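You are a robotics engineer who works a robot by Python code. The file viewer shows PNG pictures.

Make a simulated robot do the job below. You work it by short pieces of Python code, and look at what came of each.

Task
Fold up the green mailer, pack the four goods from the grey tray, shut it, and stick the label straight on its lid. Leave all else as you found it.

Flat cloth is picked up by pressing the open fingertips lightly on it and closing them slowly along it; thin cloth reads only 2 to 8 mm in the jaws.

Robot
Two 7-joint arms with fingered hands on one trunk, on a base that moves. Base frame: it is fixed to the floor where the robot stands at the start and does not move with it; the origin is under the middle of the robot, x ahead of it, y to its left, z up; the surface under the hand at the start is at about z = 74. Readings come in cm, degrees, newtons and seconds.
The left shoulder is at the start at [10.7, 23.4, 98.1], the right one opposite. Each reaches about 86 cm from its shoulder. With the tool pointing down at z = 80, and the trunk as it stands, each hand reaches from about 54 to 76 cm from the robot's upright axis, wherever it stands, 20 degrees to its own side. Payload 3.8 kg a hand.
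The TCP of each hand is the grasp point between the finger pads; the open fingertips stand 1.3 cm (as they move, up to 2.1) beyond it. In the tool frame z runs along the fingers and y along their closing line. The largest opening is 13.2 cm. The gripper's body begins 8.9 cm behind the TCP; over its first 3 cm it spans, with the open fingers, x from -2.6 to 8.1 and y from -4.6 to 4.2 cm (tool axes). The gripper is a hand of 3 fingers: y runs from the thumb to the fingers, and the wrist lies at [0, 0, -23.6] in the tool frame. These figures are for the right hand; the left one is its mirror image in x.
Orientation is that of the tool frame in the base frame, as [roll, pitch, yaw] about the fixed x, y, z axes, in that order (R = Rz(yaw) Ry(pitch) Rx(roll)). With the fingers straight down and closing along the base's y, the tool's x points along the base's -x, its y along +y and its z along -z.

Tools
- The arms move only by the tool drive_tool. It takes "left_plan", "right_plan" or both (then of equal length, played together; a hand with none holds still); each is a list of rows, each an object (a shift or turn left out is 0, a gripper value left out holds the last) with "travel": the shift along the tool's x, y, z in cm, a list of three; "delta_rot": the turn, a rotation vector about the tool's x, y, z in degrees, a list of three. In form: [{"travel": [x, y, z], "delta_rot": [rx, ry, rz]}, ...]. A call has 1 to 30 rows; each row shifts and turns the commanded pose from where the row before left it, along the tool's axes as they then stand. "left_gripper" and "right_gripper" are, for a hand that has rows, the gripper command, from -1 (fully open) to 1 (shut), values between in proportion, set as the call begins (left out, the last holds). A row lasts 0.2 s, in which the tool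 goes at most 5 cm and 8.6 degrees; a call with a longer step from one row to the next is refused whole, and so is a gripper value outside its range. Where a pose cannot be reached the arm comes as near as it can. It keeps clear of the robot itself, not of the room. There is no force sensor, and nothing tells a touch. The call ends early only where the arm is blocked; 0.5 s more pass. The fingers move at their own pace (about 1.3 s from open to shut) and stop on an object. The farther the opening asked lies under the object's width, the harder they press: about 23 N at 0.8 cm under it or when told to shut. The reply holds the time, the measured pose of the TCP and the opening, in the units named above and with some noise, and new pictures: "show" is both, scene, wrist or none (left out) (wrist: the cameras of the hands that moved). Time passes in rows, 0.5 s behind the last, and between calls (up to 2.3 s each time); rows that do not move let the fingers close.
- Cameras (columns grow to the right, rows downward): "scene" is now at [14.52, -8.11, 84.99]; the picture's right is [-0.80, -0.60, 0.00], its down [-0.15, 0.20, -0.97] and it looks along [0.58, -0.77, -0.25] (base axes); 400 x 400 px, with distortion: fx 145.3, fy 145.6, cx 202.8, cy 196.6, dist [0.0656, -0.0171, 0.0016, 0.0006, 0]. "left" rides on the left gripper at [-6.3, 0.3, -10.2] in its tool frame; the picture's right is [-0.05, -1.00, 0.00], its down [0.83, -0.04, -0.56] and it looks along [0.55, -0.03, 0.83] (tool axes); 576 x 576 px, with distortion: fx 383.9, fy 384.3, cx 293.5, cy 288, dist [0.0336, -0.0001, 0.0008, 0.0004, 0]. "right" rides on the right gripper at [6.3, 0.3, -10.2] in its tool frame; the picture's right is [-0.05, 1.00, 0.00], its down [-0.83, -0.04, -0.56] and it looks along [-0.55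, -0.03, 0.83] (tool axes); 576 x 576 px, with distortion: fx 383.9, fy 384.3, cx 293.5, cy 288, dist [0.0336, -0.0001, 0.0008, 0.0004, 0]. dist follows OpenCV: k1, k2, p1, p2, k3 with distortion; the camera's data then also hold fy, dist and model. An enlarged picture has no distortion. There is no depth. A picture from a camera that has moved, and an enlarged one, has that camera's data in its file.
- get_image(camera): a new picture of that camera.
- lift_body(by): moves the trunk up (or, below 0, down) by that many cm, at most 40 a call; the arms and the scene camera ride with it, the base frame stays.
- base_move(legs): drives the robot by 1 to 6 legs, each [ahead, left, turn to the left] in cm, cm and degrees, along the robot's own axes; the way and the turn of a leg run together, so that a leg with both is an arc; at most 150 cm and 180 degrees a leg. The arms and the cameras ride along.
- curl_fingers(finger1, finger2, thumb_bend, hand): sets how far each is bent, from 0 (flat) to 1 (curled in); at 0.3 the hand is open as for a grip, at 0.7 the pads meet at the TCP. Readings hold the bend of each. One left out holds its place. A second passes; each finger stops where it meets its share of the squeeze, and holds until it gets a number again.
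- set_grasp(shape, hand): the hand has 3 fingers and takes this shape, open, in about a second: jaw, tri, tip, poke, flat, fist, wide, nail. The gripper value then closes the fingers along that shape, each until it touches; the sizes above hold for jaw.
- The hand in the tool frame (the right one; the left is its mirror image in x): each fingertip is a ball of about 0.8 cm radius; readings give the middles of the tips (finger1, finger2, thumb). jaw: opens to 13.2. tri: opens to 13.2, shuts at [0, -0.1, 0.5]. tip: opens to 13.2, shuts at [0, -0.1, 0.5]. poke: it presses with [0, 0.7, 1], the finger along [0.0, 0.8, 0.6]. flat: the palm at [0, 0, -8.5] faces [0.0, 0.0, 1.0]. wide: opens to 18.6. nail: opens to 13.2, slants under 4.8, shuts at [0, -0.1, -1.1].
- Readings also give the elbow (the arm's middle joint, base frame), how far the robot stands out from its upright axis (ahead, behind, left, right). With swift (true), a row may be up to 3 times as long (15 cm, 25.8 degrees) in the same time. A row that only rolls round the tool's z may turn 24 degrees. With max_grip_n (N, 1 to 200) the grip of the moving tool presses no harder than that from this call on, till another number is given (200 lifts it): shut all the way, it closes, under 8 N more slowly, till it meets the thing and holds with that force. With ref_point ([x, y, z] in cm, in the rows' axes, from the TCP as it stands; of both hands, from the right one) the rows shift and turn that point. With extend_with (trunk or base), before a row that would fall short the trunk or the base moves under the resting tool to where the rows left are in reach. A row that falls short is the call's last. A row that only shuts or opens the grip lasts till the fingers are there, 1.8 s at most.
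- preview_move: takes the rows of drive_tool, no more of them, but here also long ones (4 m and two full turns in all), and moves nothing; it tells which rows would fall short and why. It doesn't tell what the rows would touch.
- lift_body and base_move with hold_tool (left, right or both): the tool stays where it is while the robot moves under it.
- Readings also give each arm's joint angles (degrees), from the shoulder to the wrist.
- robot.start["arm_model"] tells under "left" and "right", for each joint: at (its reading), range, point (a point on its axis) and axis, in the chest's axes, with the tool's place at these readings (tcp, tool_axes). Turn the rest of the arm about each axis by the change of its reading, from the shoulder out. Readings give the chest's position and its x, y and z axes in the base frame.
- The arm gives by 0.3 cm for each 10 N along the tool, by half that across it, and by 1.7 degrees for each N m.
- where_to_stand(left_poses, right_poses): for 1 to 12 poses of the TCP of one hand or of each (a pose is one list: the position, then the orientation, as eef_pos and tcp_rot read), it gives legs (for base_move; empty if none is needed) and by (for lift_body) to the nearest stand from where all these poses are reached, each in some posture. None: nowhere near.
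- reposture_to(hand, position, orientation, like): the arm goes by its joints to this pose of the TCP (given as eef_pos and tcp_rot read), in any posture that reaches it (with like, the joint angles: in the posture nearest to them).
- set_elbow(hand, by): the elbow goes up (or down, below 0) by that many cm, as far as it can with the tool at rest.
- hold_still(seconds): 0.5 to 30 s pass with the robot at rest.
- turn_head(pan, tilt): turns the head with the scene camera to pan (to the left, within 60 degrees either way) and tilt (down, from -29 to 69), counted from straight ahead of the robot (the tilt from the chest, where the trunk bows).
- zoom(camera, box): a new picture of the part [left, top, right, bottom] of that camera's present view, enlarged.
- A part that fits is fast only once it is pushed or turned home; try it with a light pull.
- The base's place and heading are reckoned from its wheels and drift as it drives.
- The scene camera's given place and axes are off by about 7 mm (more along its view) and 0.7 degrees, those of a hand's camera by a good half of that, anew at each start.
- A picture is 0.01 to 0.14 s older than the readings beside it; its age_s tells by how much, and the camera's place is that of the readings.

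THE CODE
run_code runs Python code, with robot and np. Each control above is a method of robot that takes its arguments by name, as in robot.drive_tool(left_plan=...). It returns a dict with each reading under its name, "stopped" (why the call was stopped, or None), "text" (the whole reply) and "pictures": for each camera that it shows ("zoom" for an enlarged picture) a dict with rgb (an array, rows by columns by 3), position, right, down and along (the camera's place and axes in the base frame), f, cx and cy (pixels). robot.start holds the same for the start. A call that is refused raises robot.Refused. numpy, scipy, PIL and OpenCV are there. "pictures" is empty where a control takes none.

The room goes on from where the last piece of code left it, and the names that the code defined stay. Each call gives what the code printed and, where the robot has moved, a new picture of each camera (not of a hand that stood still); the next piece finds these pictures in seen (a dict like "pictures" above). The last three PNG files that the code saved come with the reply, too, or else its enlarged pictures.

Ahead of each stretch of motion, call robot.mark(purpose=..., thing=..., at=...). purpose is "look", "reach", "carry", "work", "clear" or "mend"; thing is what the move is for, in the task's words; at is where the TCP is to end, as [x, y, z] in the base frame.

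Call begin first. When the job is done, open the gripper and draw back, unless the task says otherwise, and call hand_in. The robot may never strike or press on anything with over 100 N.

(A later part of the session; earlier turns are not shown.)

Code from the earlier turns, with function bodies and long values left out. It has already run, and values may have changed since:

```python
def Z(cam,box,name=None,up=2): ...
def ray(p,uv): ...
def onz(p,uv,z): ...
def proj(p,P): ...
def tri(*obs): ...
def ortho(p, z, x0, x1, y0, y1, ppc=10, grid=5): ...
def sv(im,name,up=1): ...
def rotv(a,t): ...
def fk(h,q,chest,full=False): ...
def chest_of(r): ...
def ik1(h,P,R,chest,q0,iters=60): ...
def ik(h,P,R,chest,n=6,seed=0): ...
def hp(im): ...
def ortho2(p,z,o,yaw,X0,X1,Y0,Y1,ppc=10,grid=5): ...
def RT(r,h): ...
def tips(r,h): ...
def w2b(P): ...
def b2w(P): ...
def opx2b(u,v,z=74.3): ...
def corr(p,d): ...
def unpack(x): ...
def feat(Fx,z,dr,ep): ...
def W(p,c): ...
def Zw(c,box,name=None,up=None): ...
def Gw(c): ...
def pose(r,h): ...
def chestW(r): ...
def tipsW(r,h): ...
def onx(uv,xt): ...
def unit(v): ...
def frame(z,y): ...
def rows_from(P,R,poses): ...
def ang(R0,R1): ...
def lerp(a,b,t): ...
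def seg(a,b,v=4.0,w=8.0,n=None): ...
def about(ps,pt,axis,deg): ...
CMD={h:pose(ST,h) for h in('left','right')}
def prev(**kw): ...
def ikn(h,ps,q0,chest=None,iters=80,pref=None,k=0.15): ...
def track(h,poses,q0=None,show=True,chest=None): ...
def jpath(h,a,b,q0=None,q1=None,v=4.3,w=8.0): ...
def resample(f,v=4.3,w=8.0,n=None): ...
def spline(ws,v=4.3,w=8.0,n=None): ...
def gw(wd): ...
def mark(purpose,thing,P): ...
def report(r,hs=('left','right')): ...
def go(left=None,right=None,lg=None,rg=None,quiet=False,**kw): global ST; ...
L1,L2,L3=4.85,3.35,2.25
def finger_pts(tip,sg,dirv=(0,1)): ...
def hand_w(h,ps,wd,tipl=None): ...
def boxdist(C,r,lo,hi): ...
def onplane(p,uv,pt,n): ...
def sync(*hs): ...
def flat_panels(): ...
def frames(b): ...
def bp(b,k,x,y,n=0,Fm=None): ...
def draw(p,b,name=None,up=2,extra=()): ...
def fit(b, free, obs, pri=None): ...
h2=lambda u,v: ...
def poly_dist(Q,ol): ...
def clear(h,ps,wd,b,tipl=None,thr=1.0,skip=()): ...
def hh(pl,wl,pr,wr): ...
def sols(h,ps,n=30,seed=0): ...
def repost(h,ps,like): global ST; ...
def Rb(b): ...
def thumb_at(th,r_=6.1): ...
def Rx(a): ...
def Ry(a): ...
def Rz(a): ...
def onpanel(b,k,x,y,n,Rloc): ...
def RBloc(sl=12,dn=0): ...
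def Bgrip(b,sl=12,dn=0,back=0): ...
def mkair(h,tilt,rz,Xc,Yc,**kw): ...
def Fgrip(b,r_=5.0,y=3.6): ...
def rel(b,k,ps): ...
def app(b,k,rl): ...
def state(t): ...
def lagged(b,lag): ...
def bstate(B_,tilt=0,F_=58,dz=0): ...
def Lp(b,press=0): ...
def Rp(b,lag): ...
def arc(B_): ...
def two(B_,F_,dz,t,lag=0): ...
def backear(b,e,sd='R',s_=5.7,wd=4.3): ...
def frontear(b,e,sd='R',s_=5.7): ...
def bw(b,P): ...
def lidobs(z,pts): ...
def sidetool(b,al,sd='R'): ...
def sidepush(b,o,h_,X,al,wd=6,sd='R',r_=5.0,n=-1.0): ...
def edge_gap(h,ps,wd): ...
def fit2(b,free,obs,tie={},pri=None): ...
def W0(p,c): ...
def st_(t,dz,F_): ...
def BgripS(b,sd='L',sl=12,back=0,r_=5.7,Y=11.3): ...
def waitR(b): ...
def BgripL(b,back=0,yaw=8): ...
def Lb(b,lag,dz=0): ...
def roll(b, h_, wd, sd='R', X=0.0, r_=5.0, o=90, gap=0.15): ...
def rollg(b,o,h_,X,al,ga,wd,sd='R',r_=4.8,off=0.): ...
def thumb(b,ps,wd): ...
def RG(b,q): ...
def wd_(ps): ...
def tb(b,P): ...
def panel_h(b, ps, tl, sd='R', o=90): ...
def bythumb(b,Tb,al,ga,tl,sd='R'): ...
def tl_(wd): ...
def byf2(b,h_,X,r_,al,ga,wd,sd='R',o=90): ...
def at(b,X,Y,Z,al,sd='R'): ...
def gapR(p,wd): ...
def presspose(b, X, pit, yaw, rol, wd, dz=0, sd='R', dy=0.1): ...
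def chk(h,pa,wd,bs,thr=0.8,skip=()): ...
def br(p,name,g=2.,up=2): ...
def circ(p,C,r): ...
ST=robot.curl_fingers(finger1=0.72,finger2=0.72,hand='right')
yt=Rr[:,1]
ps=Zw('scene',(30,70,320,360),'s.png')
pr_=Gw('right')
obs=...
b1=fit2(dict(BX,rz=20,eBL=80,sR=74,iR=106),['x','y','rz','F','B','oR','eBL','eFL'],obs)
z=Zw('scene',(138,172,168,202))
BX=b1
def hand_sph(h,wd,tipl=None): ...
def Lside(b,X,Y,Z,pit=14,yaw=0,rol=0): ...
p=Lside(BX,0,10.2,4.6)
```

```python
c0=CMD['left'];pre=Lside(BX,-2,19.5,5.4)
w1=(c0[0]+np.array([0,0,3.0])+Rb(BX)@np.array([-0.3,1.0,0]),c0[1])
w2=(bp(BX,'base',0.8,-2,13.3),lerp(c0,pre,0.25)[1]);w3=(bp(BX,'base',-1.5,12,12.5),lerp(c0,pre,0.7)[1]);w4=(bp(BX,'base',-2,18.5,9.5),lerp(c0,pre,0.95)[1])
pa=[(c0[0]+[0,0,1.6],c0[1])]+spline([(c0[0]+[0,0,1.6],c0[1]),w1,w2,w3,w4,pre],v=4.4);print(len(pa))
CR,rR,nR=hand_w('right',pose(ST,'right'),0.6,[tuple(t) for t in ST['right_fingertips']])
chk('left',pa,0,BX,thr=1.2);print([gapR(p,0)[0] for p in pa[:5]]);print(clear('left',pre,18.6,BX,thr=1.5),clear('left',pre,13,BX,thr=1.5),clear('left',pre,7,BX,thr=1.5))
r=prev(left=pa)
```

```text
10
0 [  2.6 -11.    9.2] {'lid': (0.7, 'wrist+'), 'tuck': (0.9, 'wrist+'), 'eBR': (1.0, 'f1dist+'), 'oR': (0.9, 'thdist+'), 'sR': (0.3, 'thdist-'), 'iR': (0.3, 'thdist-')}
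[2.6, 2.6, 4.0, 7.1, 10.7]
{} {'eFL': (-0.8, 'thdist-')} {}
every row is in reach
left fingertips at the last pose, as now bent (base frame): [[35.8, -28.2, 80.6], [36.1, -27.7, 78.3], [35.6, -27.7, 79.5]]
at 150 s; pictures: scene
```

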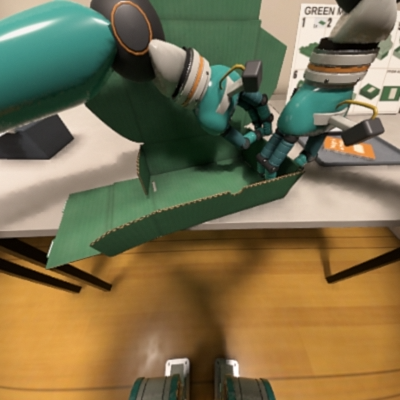

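```python
pre=Lside(BX,-2,21.8,5.8)
w1=(c0[0]+np.array([0,0,3.2])+Rb(BX)@np.array([-0.6,1.0,0]),c0[1])
w2=(bp(BX,'base',0.3,-2,13.3),lerp(c0,pre,0.25)[1]);w3=(bp(BX,'base',-1.5,12,12.5),lerp(c0,pre,0.7)[1]);w4=(bp(BX,'base',-2,19.5,9.5),lerp(c0,pre,0.95)[1])
u0=(c0[0]+[0,0,1.7],c0[1]);pa=[u0]+spline([u0,w1,w2,w3,w4,pre],v=4.4)
chk('left',pa[1:],0,BX,thr=1.0);print([clear('left',pre,w,BX,thr=0.8) for w in(7,11,13,15,18.6)])
mark('mend','front and back walls of the mailer',pre[0]);go(left=pa)
ST=robot.set_grasp(shape='wide',hand='left');report(ST);print(ST['left_fingertips'],ST['left_bend'])
ps=Zw('scene',(30,70,320,360));pl_=Gw('left');draw(ps,BX,'s.png');draw(pl_,BX,'l.png')
```

```text
[{}, {}, {}, {}, {}]
left tcp [-10.24  16.56  79.79] err [ 0.19  0.07 -0.16] aerr [-0.1 -0.1 -0.1] w 0.0 q [ -5  49  -6 116 122 -47   0]
t 153.2 stopped None chest [-41.23  -1.24 113.83]
left tcp [-10.25  16.56  79.78] err [ 0.19  0.08 -0.17] aerr [-0.1 -0.  -0.2] w 14.62 q [ -5  49  -6 116 122 -47   0]
right tcp [ -1.4  -17.3   76.97] err [0.05 0.09 0.38] aerr [0.1 0.2 0.6] w 0.6 q [  61   47  -50  112   61 -100  -37]
t 154.3 stopped None chest [-41.23  -1.24 113.83]
[[-1.22, 9.77, -0.87], [1.19, 9.81, -0.95], [0.02, -9.48, -0.9]] [0.07, 0.07, 0.34]
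at 154 s; pictures: scene, left, s.png, l.png
```

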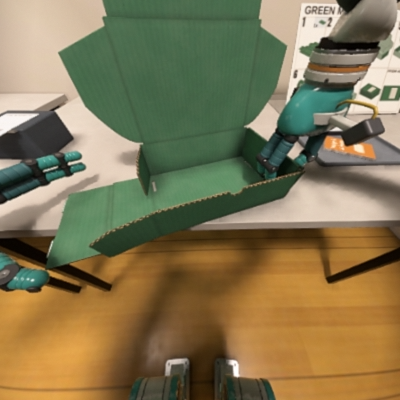

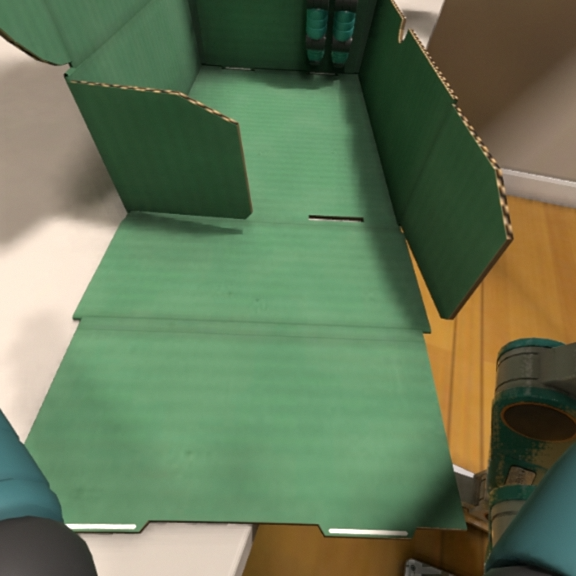

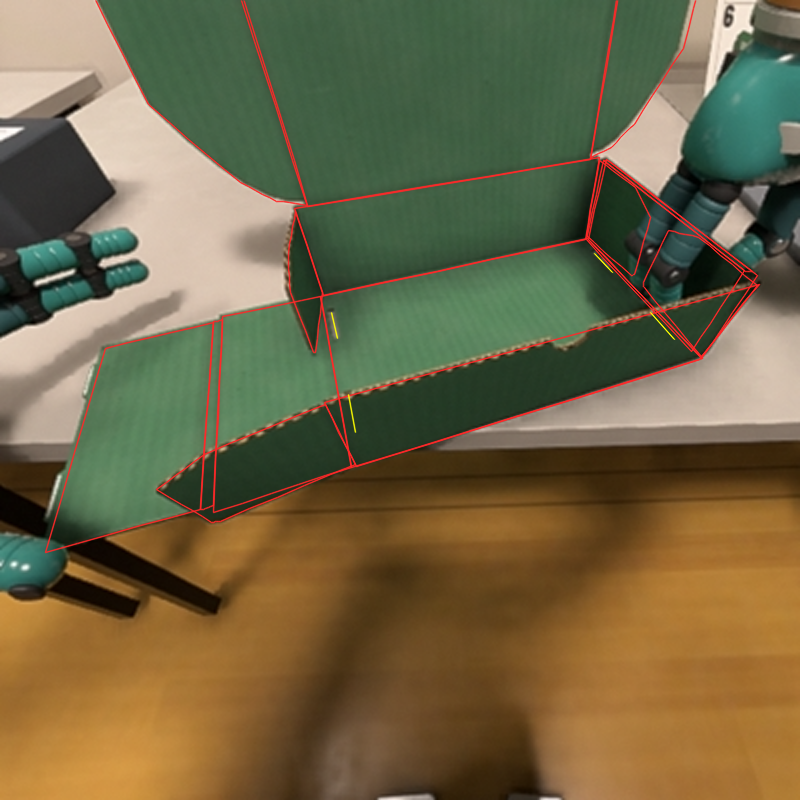

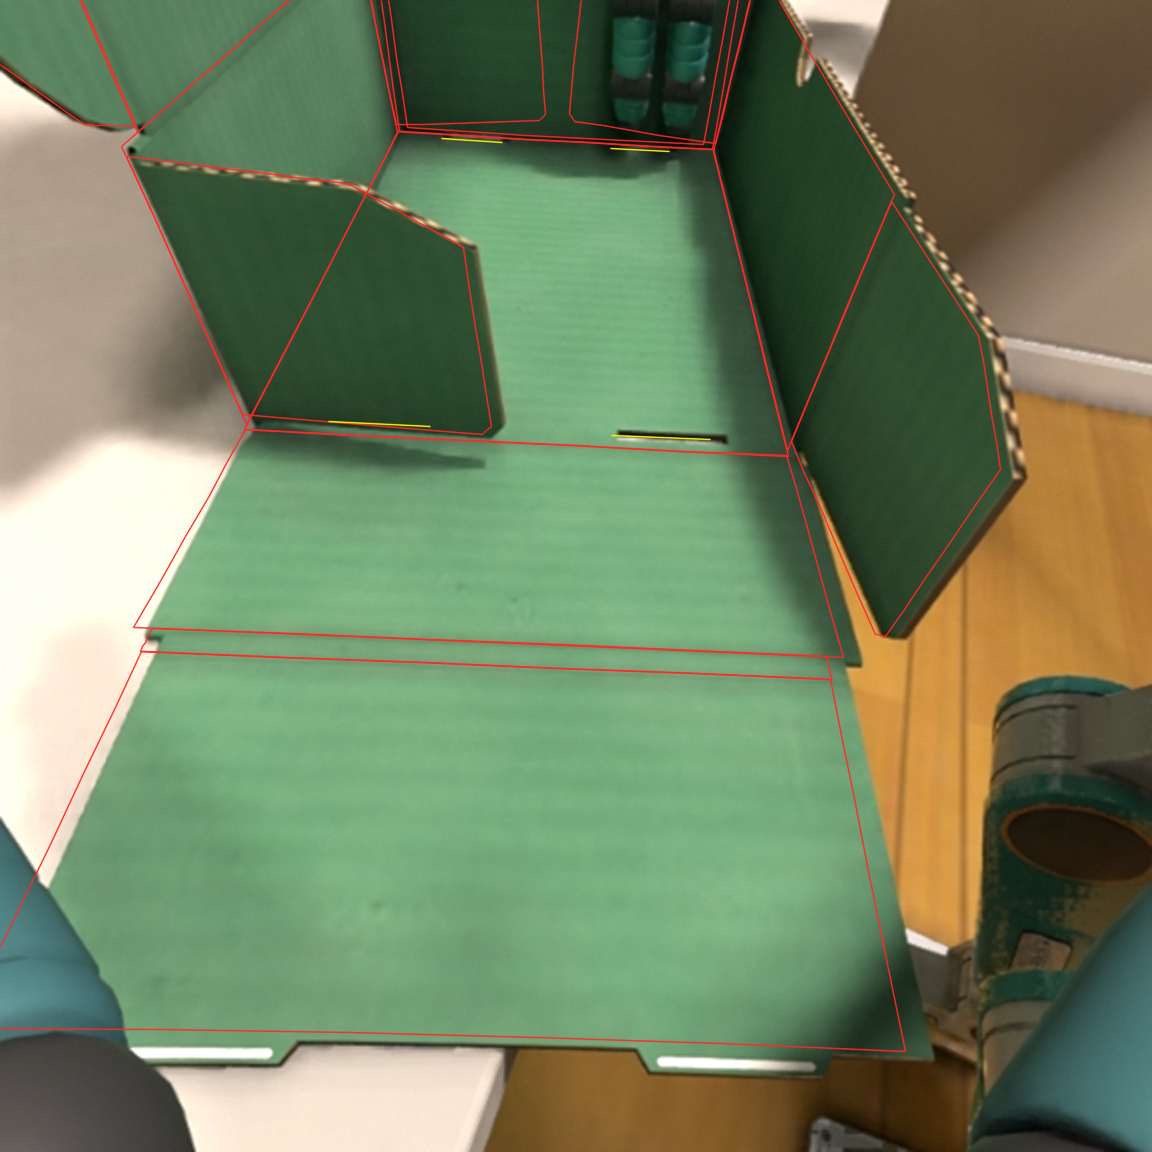

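```python
z=Zw('left',(310,480,430,576),'z.png');a=Zw('left',(205,20,361,116));br(a,'a.png',2,2)
def onb(p,uv,zz=0.14): return tb(BX,onz(p,uv,74.15+zz))[0]
for nm,uv in dict(sh1=(637,1045),tb1=(652,1073),tb2=(822,1077),sh2=(832,1057),b1=(657,1061),b2=(816,1067),cor=(934,1060),sp1=(500,645),sp2=(500,668),oc=(861,665),oc2=(147,636),sl1=(617,430),sl2=(727,436),sl3=(727,444)).items(): print(nm,onb(pl_,h2(*uv)))
s2=Zw('left',(200,300,320,360));br(s2,'s2.png',1,1)
```

```text
sh1 [-3.06 27.55  0.14]
tb1 [-3.28 27.91  0.14]
tb2 [-5.91 27.87  0.14]
sh2 [-6.12 27.6   0.14]
b1 [-3.37 27.75  0.14]
b2 [-5.84 27.75  0.14]
cor [-7.73 27.58  0.14]
sp1 [-0.17 19.85  0.14]
sp2 [-0.23 20.48  0.14]
oc [-8.35 19.97  0.14]
oc2 [ 7.57 19.99  0.14]
sl1 [-2.88 11.64  0.14]
sl2 [-6.18 11.68  0.14]
sl3 [-6.14 12.07  0.14]
at 154 s; pictures: z.png, a.png, s2.png
```

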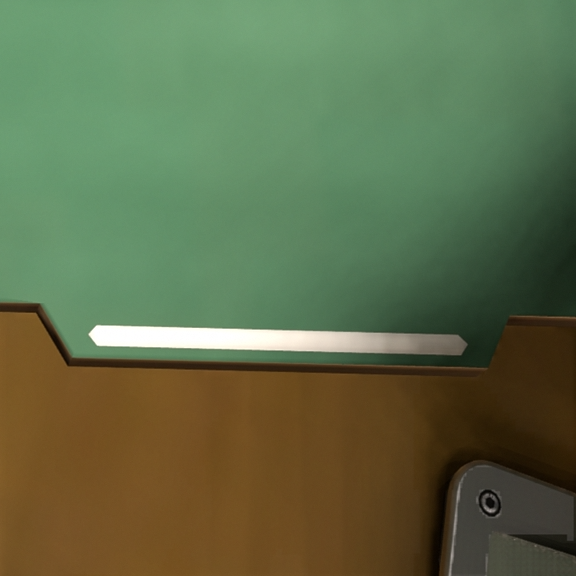

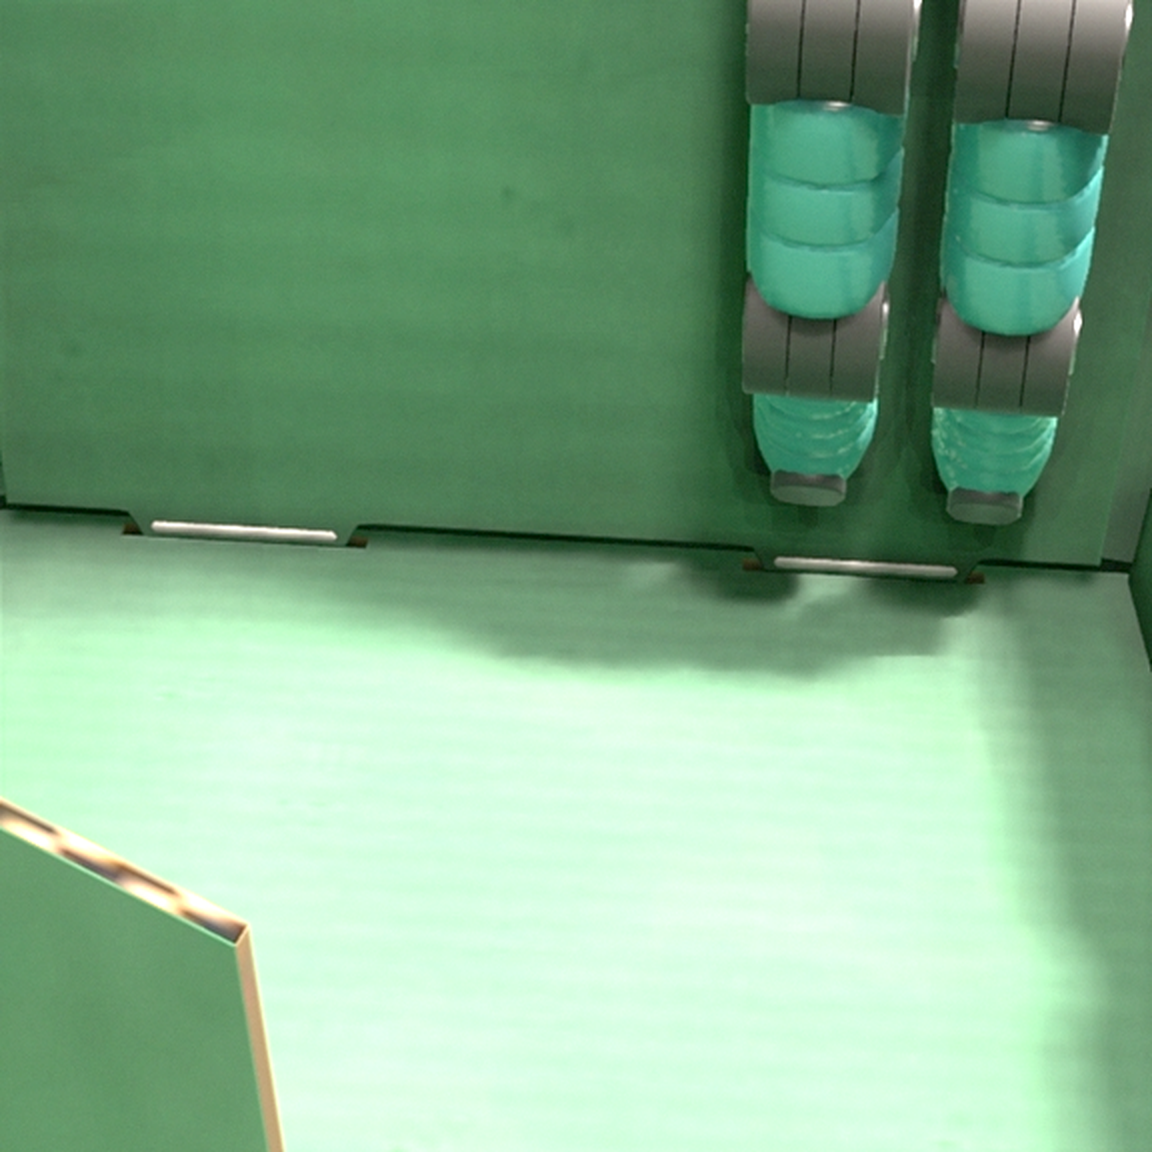

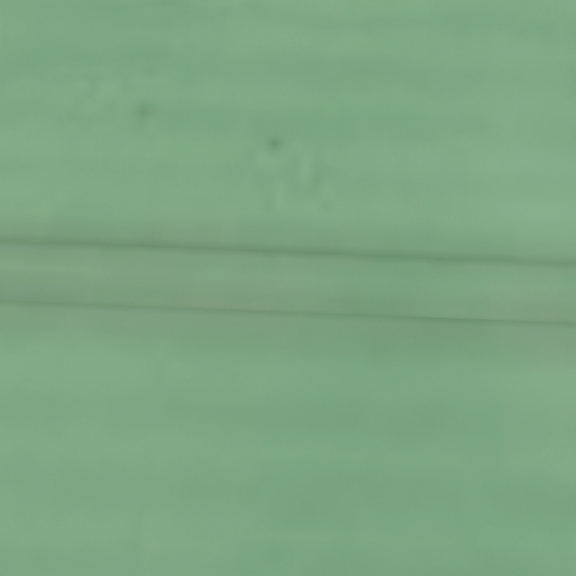

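```python
ws=[CMD['left']]+[Lside(BX,X,Y,Z) for X,Y,Z in((-2.3,17.5,5.2),(-2.0,15,5.0),(-0.9,12.8,4.9),(-0.35,11.6,4.9),(-0.3,10.9,4.9))]
pa=spline(ws,v=2.0);print(len(pa));chk('left',pa,18.6,dict(BX,x=BX['x']-0.33,y=BX['y']-0.1),thr=0.6,skip=('eFL',))
mark('mend','front and back walls of the mailer',pa[-1][0]);go(left=pa);print(ST['left_fingertips'],ST['left_bend'],tb(BX,tipsW(ST,'left')))
ps=Zw('scene',(60,90,320,350));pl_=Gw('left');draw(ps,BX,'s.png')
```

```text
6
5 [-0.3 10.9  4.9] {'F': (0.4, 'thdist-'), 'B': (0.2, 'f2dist-'), 'eBL': (0.2, 'f2dist-'), 'fL': (0.4, 'f2mid-')}
left tcp [-5.25  6.84 78.97] err [-0.05  0.07 -0.08] aerr [ 0.1  0.1 -0. ] w 18.59 q [ 12  45 -23 114 107 -35  14]
t 156.1 stopped None chest [-41.19  -1.27 113.78]
[[-1.18, 10.21, -1.24], [1.17, 10.16, -1.17], [-0.02, -10.21, -1.59]] [0.02, 0.02, 0.0] [[  9.89  11.89   6.24]
 [  9.83  12.4    3.95]
 [-10.54  12.52   5.25]]
at 156 s; pictures: scene, left, s.png
```

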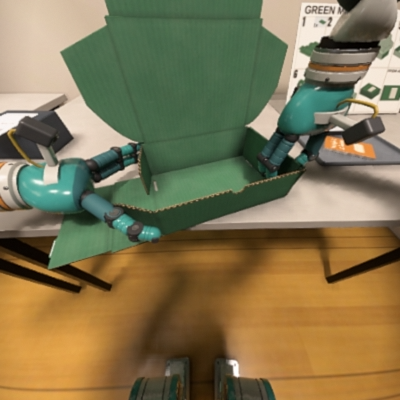

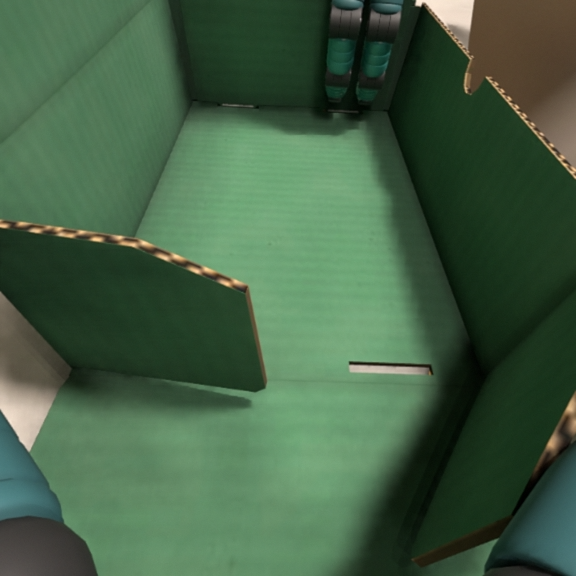

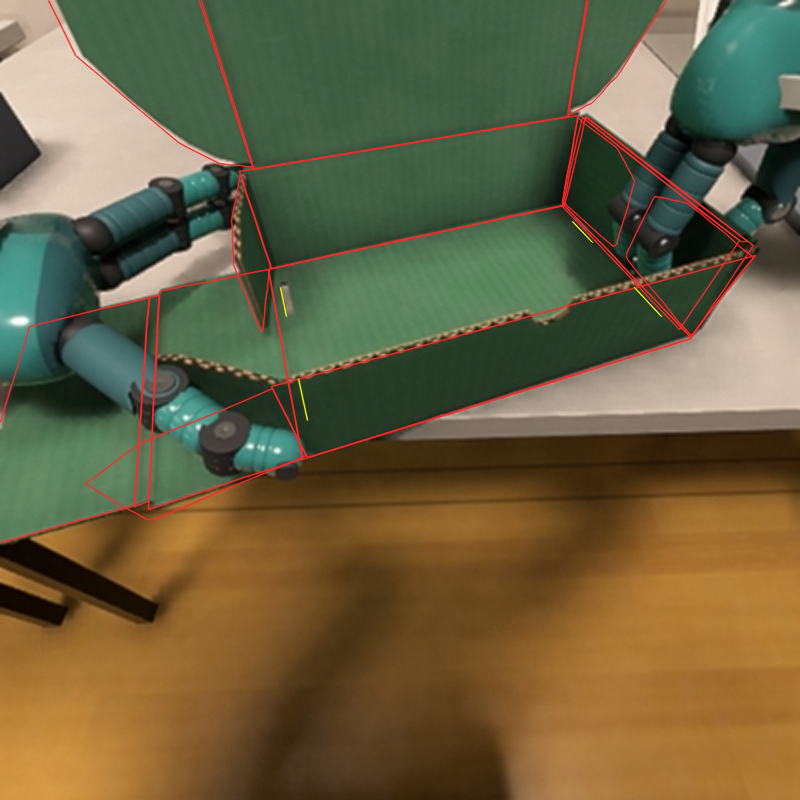

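```python
pa=[Lside(BX,-0.25,10.6,4.9),Lside(BX,-0.2,10.35,4.9)];pa+=[pa[-1]]*5
go(left=pa,lg=0.2,max_grip_n=16);print(ST['left_fingertips'],ST['left_bend'],tb(BX,tipsW(ST,'left')));report(ST,['right'])
a=Zw('left',(205,40,400,140));br(a,'a.png',2,2)
ps=Zw('scene',(60,90,320,350));draw(ps,BX,'s.png');e=Zw('right',(260,110,430,280),None);br(e,'e.png',1.8,1)
```

```text
left tcp [-4.88  6.49 79.06] err [0.04 0.21 0.01] aerr [-0.1 -0.1  0.6] w 16.94 q [ 12  45 -23 114 106 -34  15]
t 158.1 stopped None chest [-41.19  -1.23 113.79]
[[-1.2, 8.83, -0.35], [1.21, 8.53, -0.26], [0.03, -9.39, -0.94]] [0.18, 0.19, 0.0] [[ 8.74 10.67  6.17]
 [ 8.43 11.16  3.81]
 [-9.49 11.36  5.09]]
right tcp [ -1.1  -17.48  76.93] err [ 0.35 -0.09  0.34] aerr [-0.  -0.   0.5] w 0.58 q [  61   47  -50  112   61 -100  -37]
t 158.1 stopped None chest [-41.19  -1.23 113.79]
at 158 s; pictures: scene, left, a.png, s.png, e.png
```

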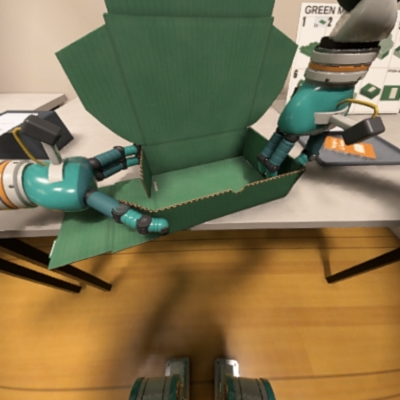

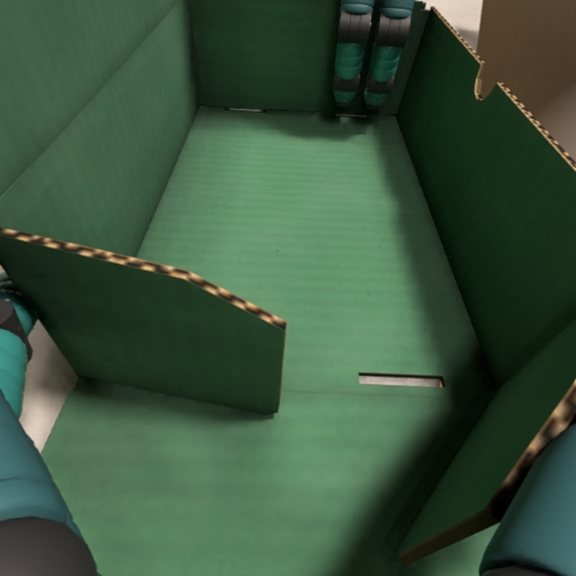

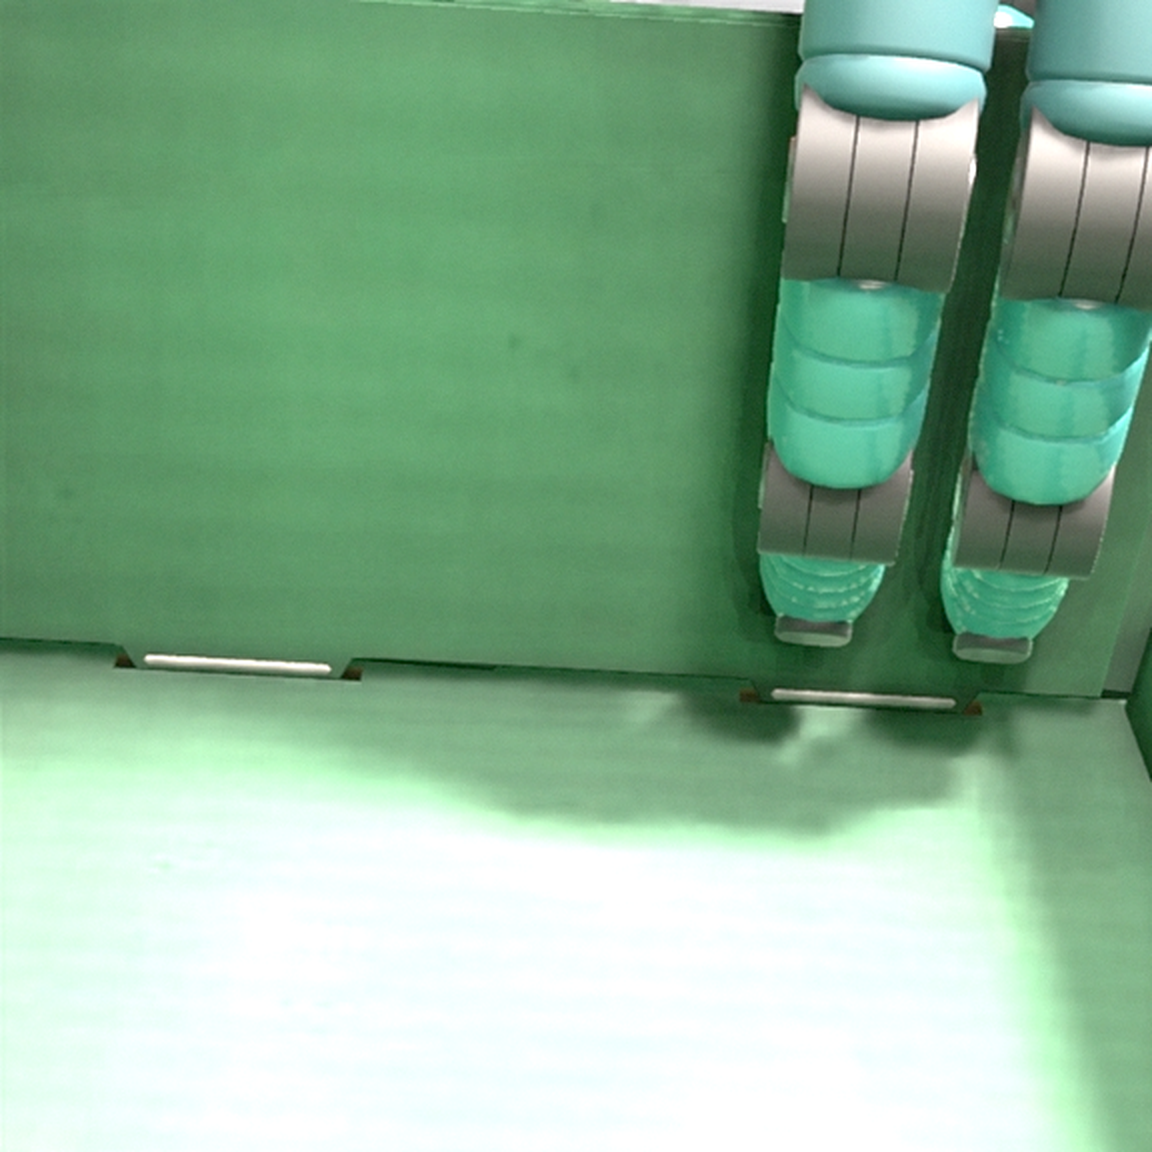

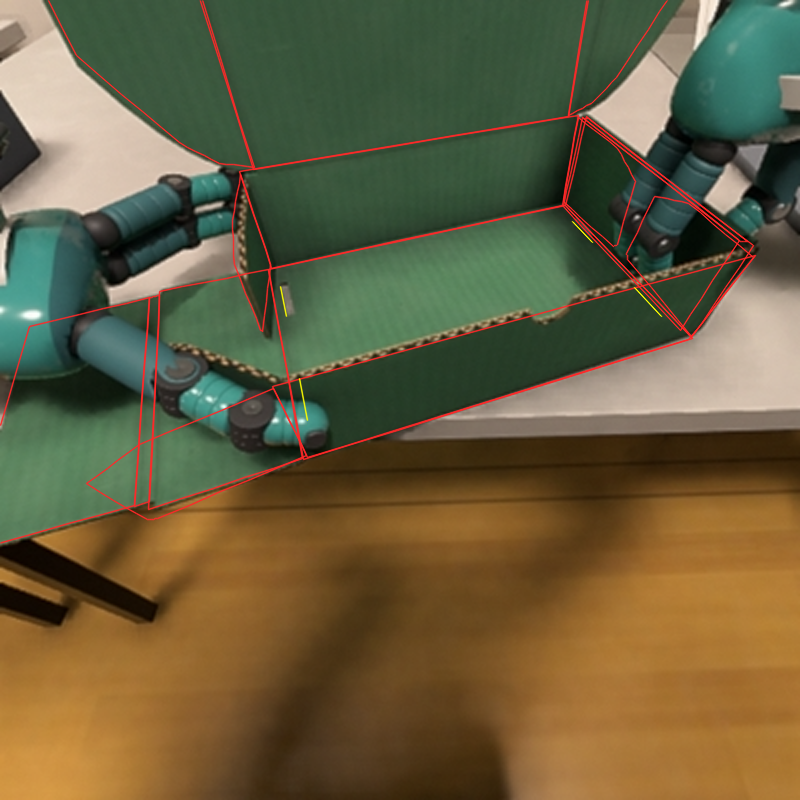

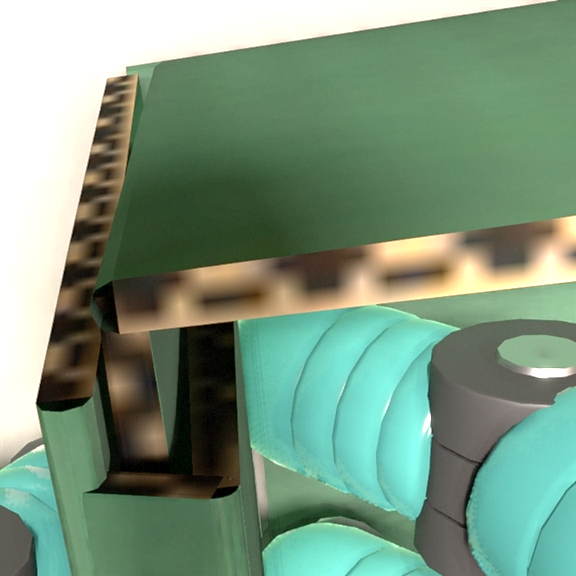

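```python
Pr,Rr=CMD['right']
go(right=[(Pr+[0,0,0.1],Rr),(Pr+[0,0,0.1],Rr),(Pr-[0,0,0.2],Rr),(Pr-[0,0,0.5],Rr)],rg=1.0,max_grip_n=200);report(ST,['left']);print(ST['right_fingertips'],ST['left_fingertips'])
a=Zw('left',(205,40,400,140));br(a,'a.png',2,2)
d=Zw('scene',(238,154,258,174),None);br(d,'d.png',2);e=Zw('right',(260,110,430,280),None);br(e,'e.png',1.8,1)
```

```text
right tcp [ -1.27 -17.6   76.8 ] err [ 0.18 -0.21  0.71] aerr [-0.   0.2  0.6] w 0.6 q [  61   48  -50  112   61 -100  -37]
t 159.4 stopped None chest [-41.27  -1.21 113.81]
left tcp [-4.72  6.67 79.12] err [0.2  0.38 0.07] aerr [-0.1 -0.1  0.6] w 16.51 q [ 12  45 -23 114 106 -34  15]
t 159.4 stopped None chest [-41.27  -1.21 113.81]
[[1.26, 1.98, 0.71], [-1.23, 2.17, 0.51], [-0.06, -0.04, 0.13]] [[-1.18, 8.31, 0.0], [1.18, 8.24, -0.15], [-0.01, -9.13, -0.71]]
at 159 s; pictures: scene, left, a.png, d.png, e.png
```

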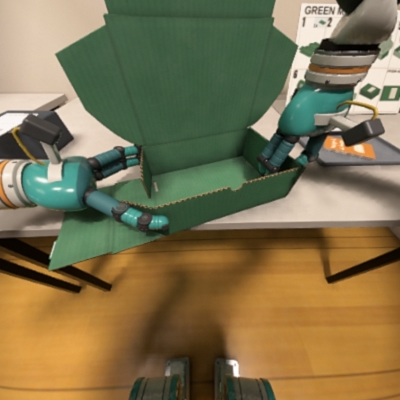

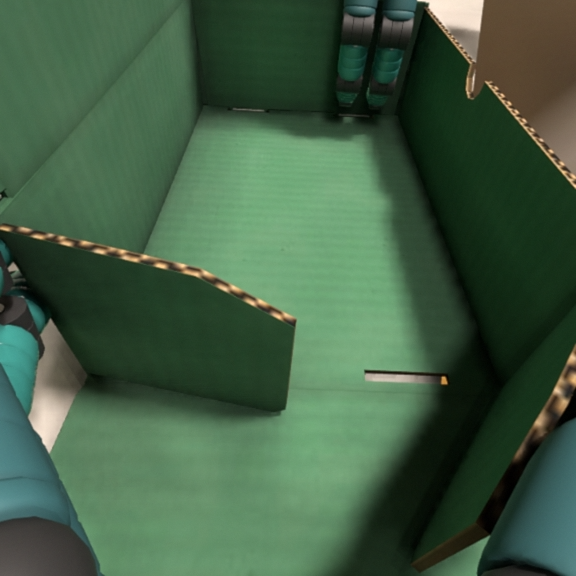

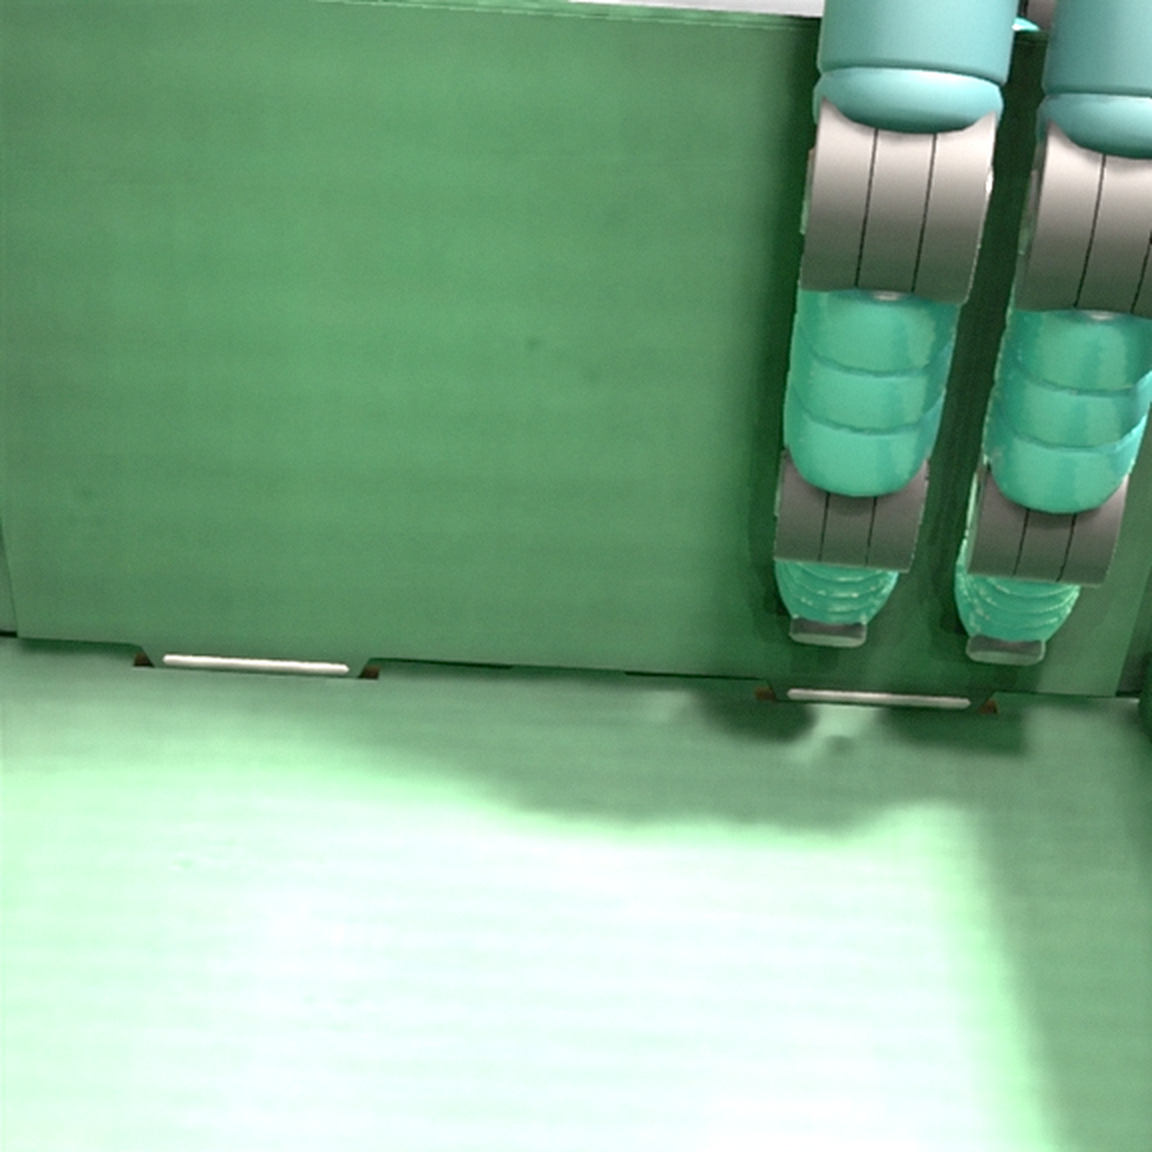

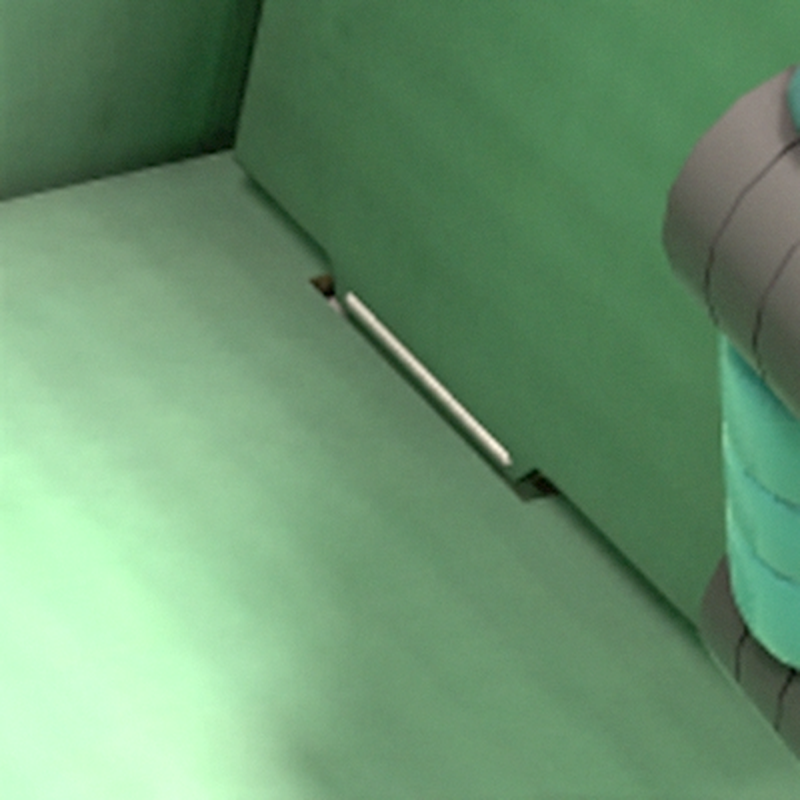

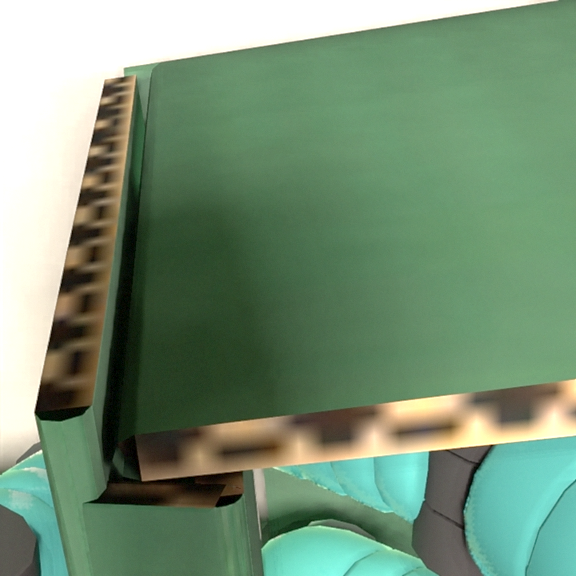

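```python
a=Zw('left',(220,86,280,134));br(a,'a.png',2.2,2)
a2=Zw('left',(252,96,282,126));br(a2,'a2.png',2.2,2)
d=Zw('scene',(245,160,254,169),None);br(d,'d.png',2)
```

```text
at 159 s; pictures: a.png, a2.png, d.png
```

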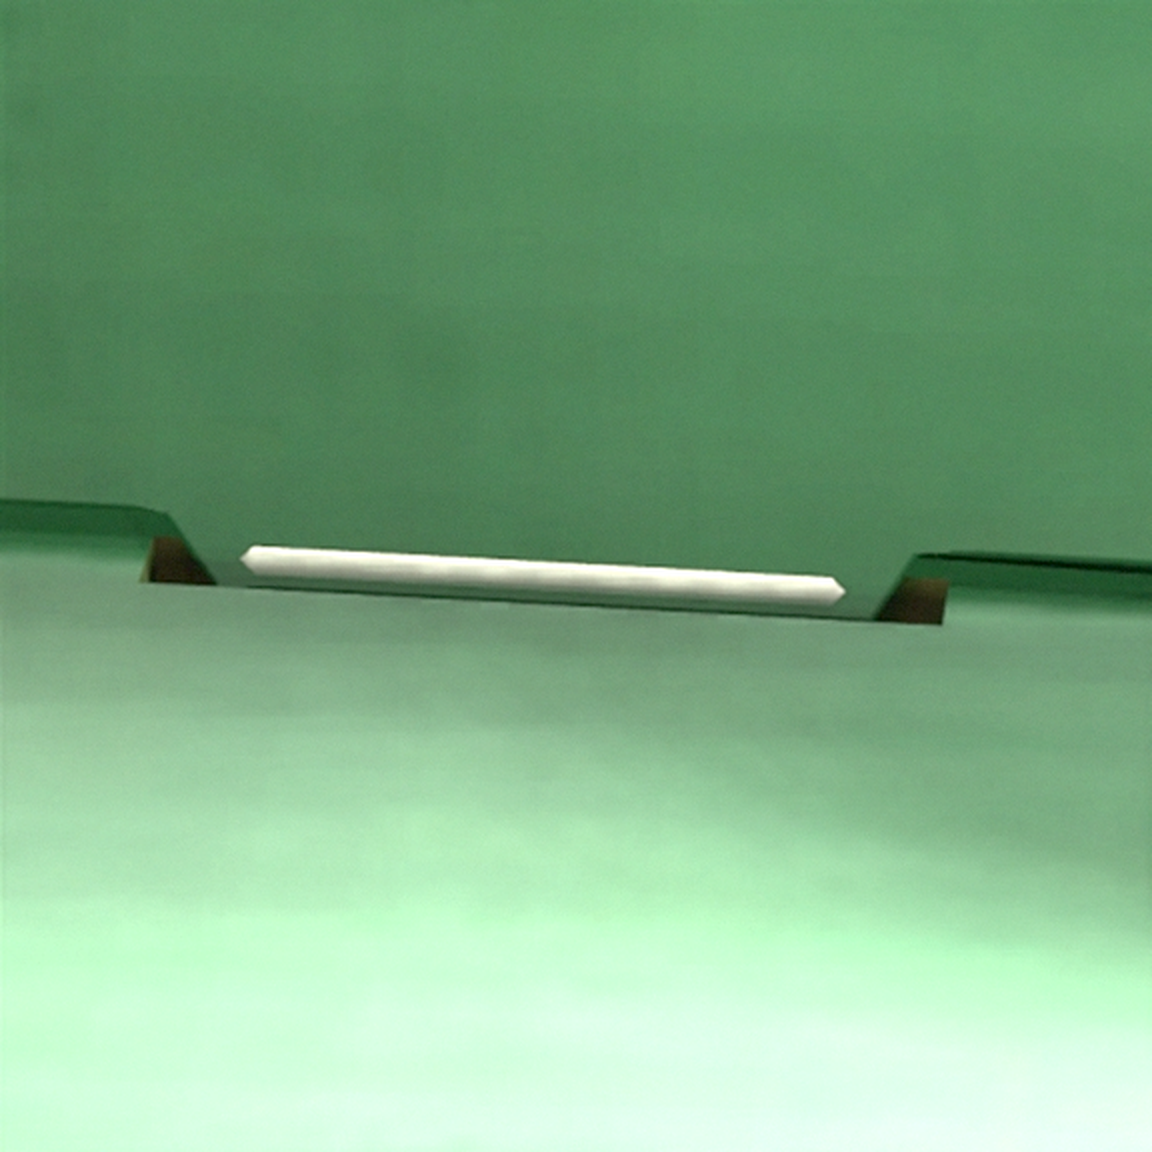

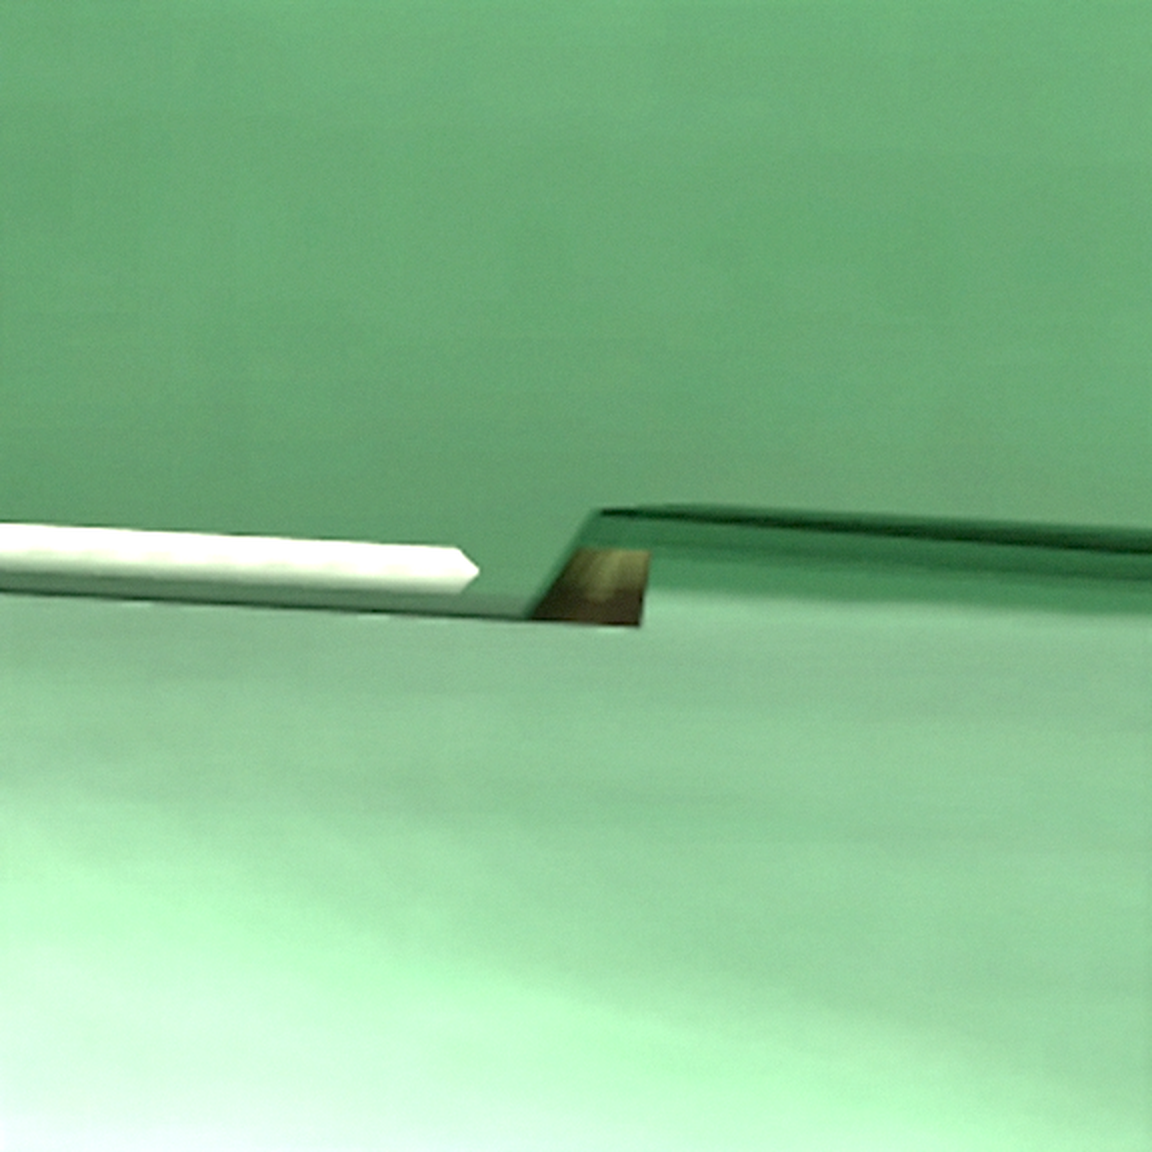

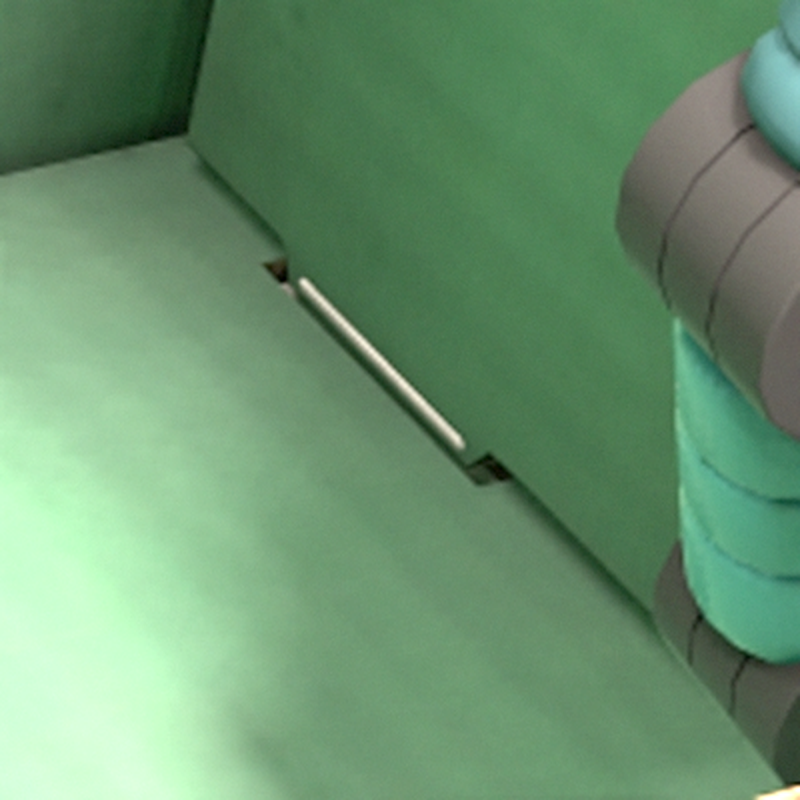

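```python
Pr,Rr=CMD['right']
th=Pr+Rr@np.array([0,0,0.2]);q=about((Pr,Rr),th,Rb(BX)[:,0],-3)
go(right=[(Pr+0.1*yt-[0,0,0.3],lerp((Pr,Rr),q,0.5)[1]),(Pr+0.2*yt-[0,0,0.65],q[1])]);report(ST,['left']);print(ST['right_fingertips'],tb(BX,tipsW(ST,'right')))
a=Zw('left',(220,86,280,134));br(a,'a.png',2.2,1)
e=Zw('right',(260,110,430,280),None);br(e,'e.png',1.8,1)
```

```text
right tcp [ -1.24 -17.35  76.73] err [ 0.26 -0.16  1.3 ] aerr [ 0.1 -0.1  0.5] w 0.72 q [  62   46  -52  112   58 -102  -35]
t 160.3 stopped None chest [-41.36  -1.19 113.72]
left tcp [-4.73  6.7  79.12] err [0.19 0.41 0.07] aerr [-0.1 -0.1  0.8] w 16.36 q [ 12  45 -23 114 106 -34  15]
t 160.3 stopped None chest [-41.36  -1.19 113.72]
[[1.22, 1.65, 0.5], [-1.17, 1.99, 0.41], [0.01, -0.17, 0.26]] [[ -5.67 -11.47   1.9 ]
 [ -3.26 -11.34   1.98]
 [ -4.63 -13.36   2.34]]
at 160 s; pictures: scene, right, a.png, e.png
```

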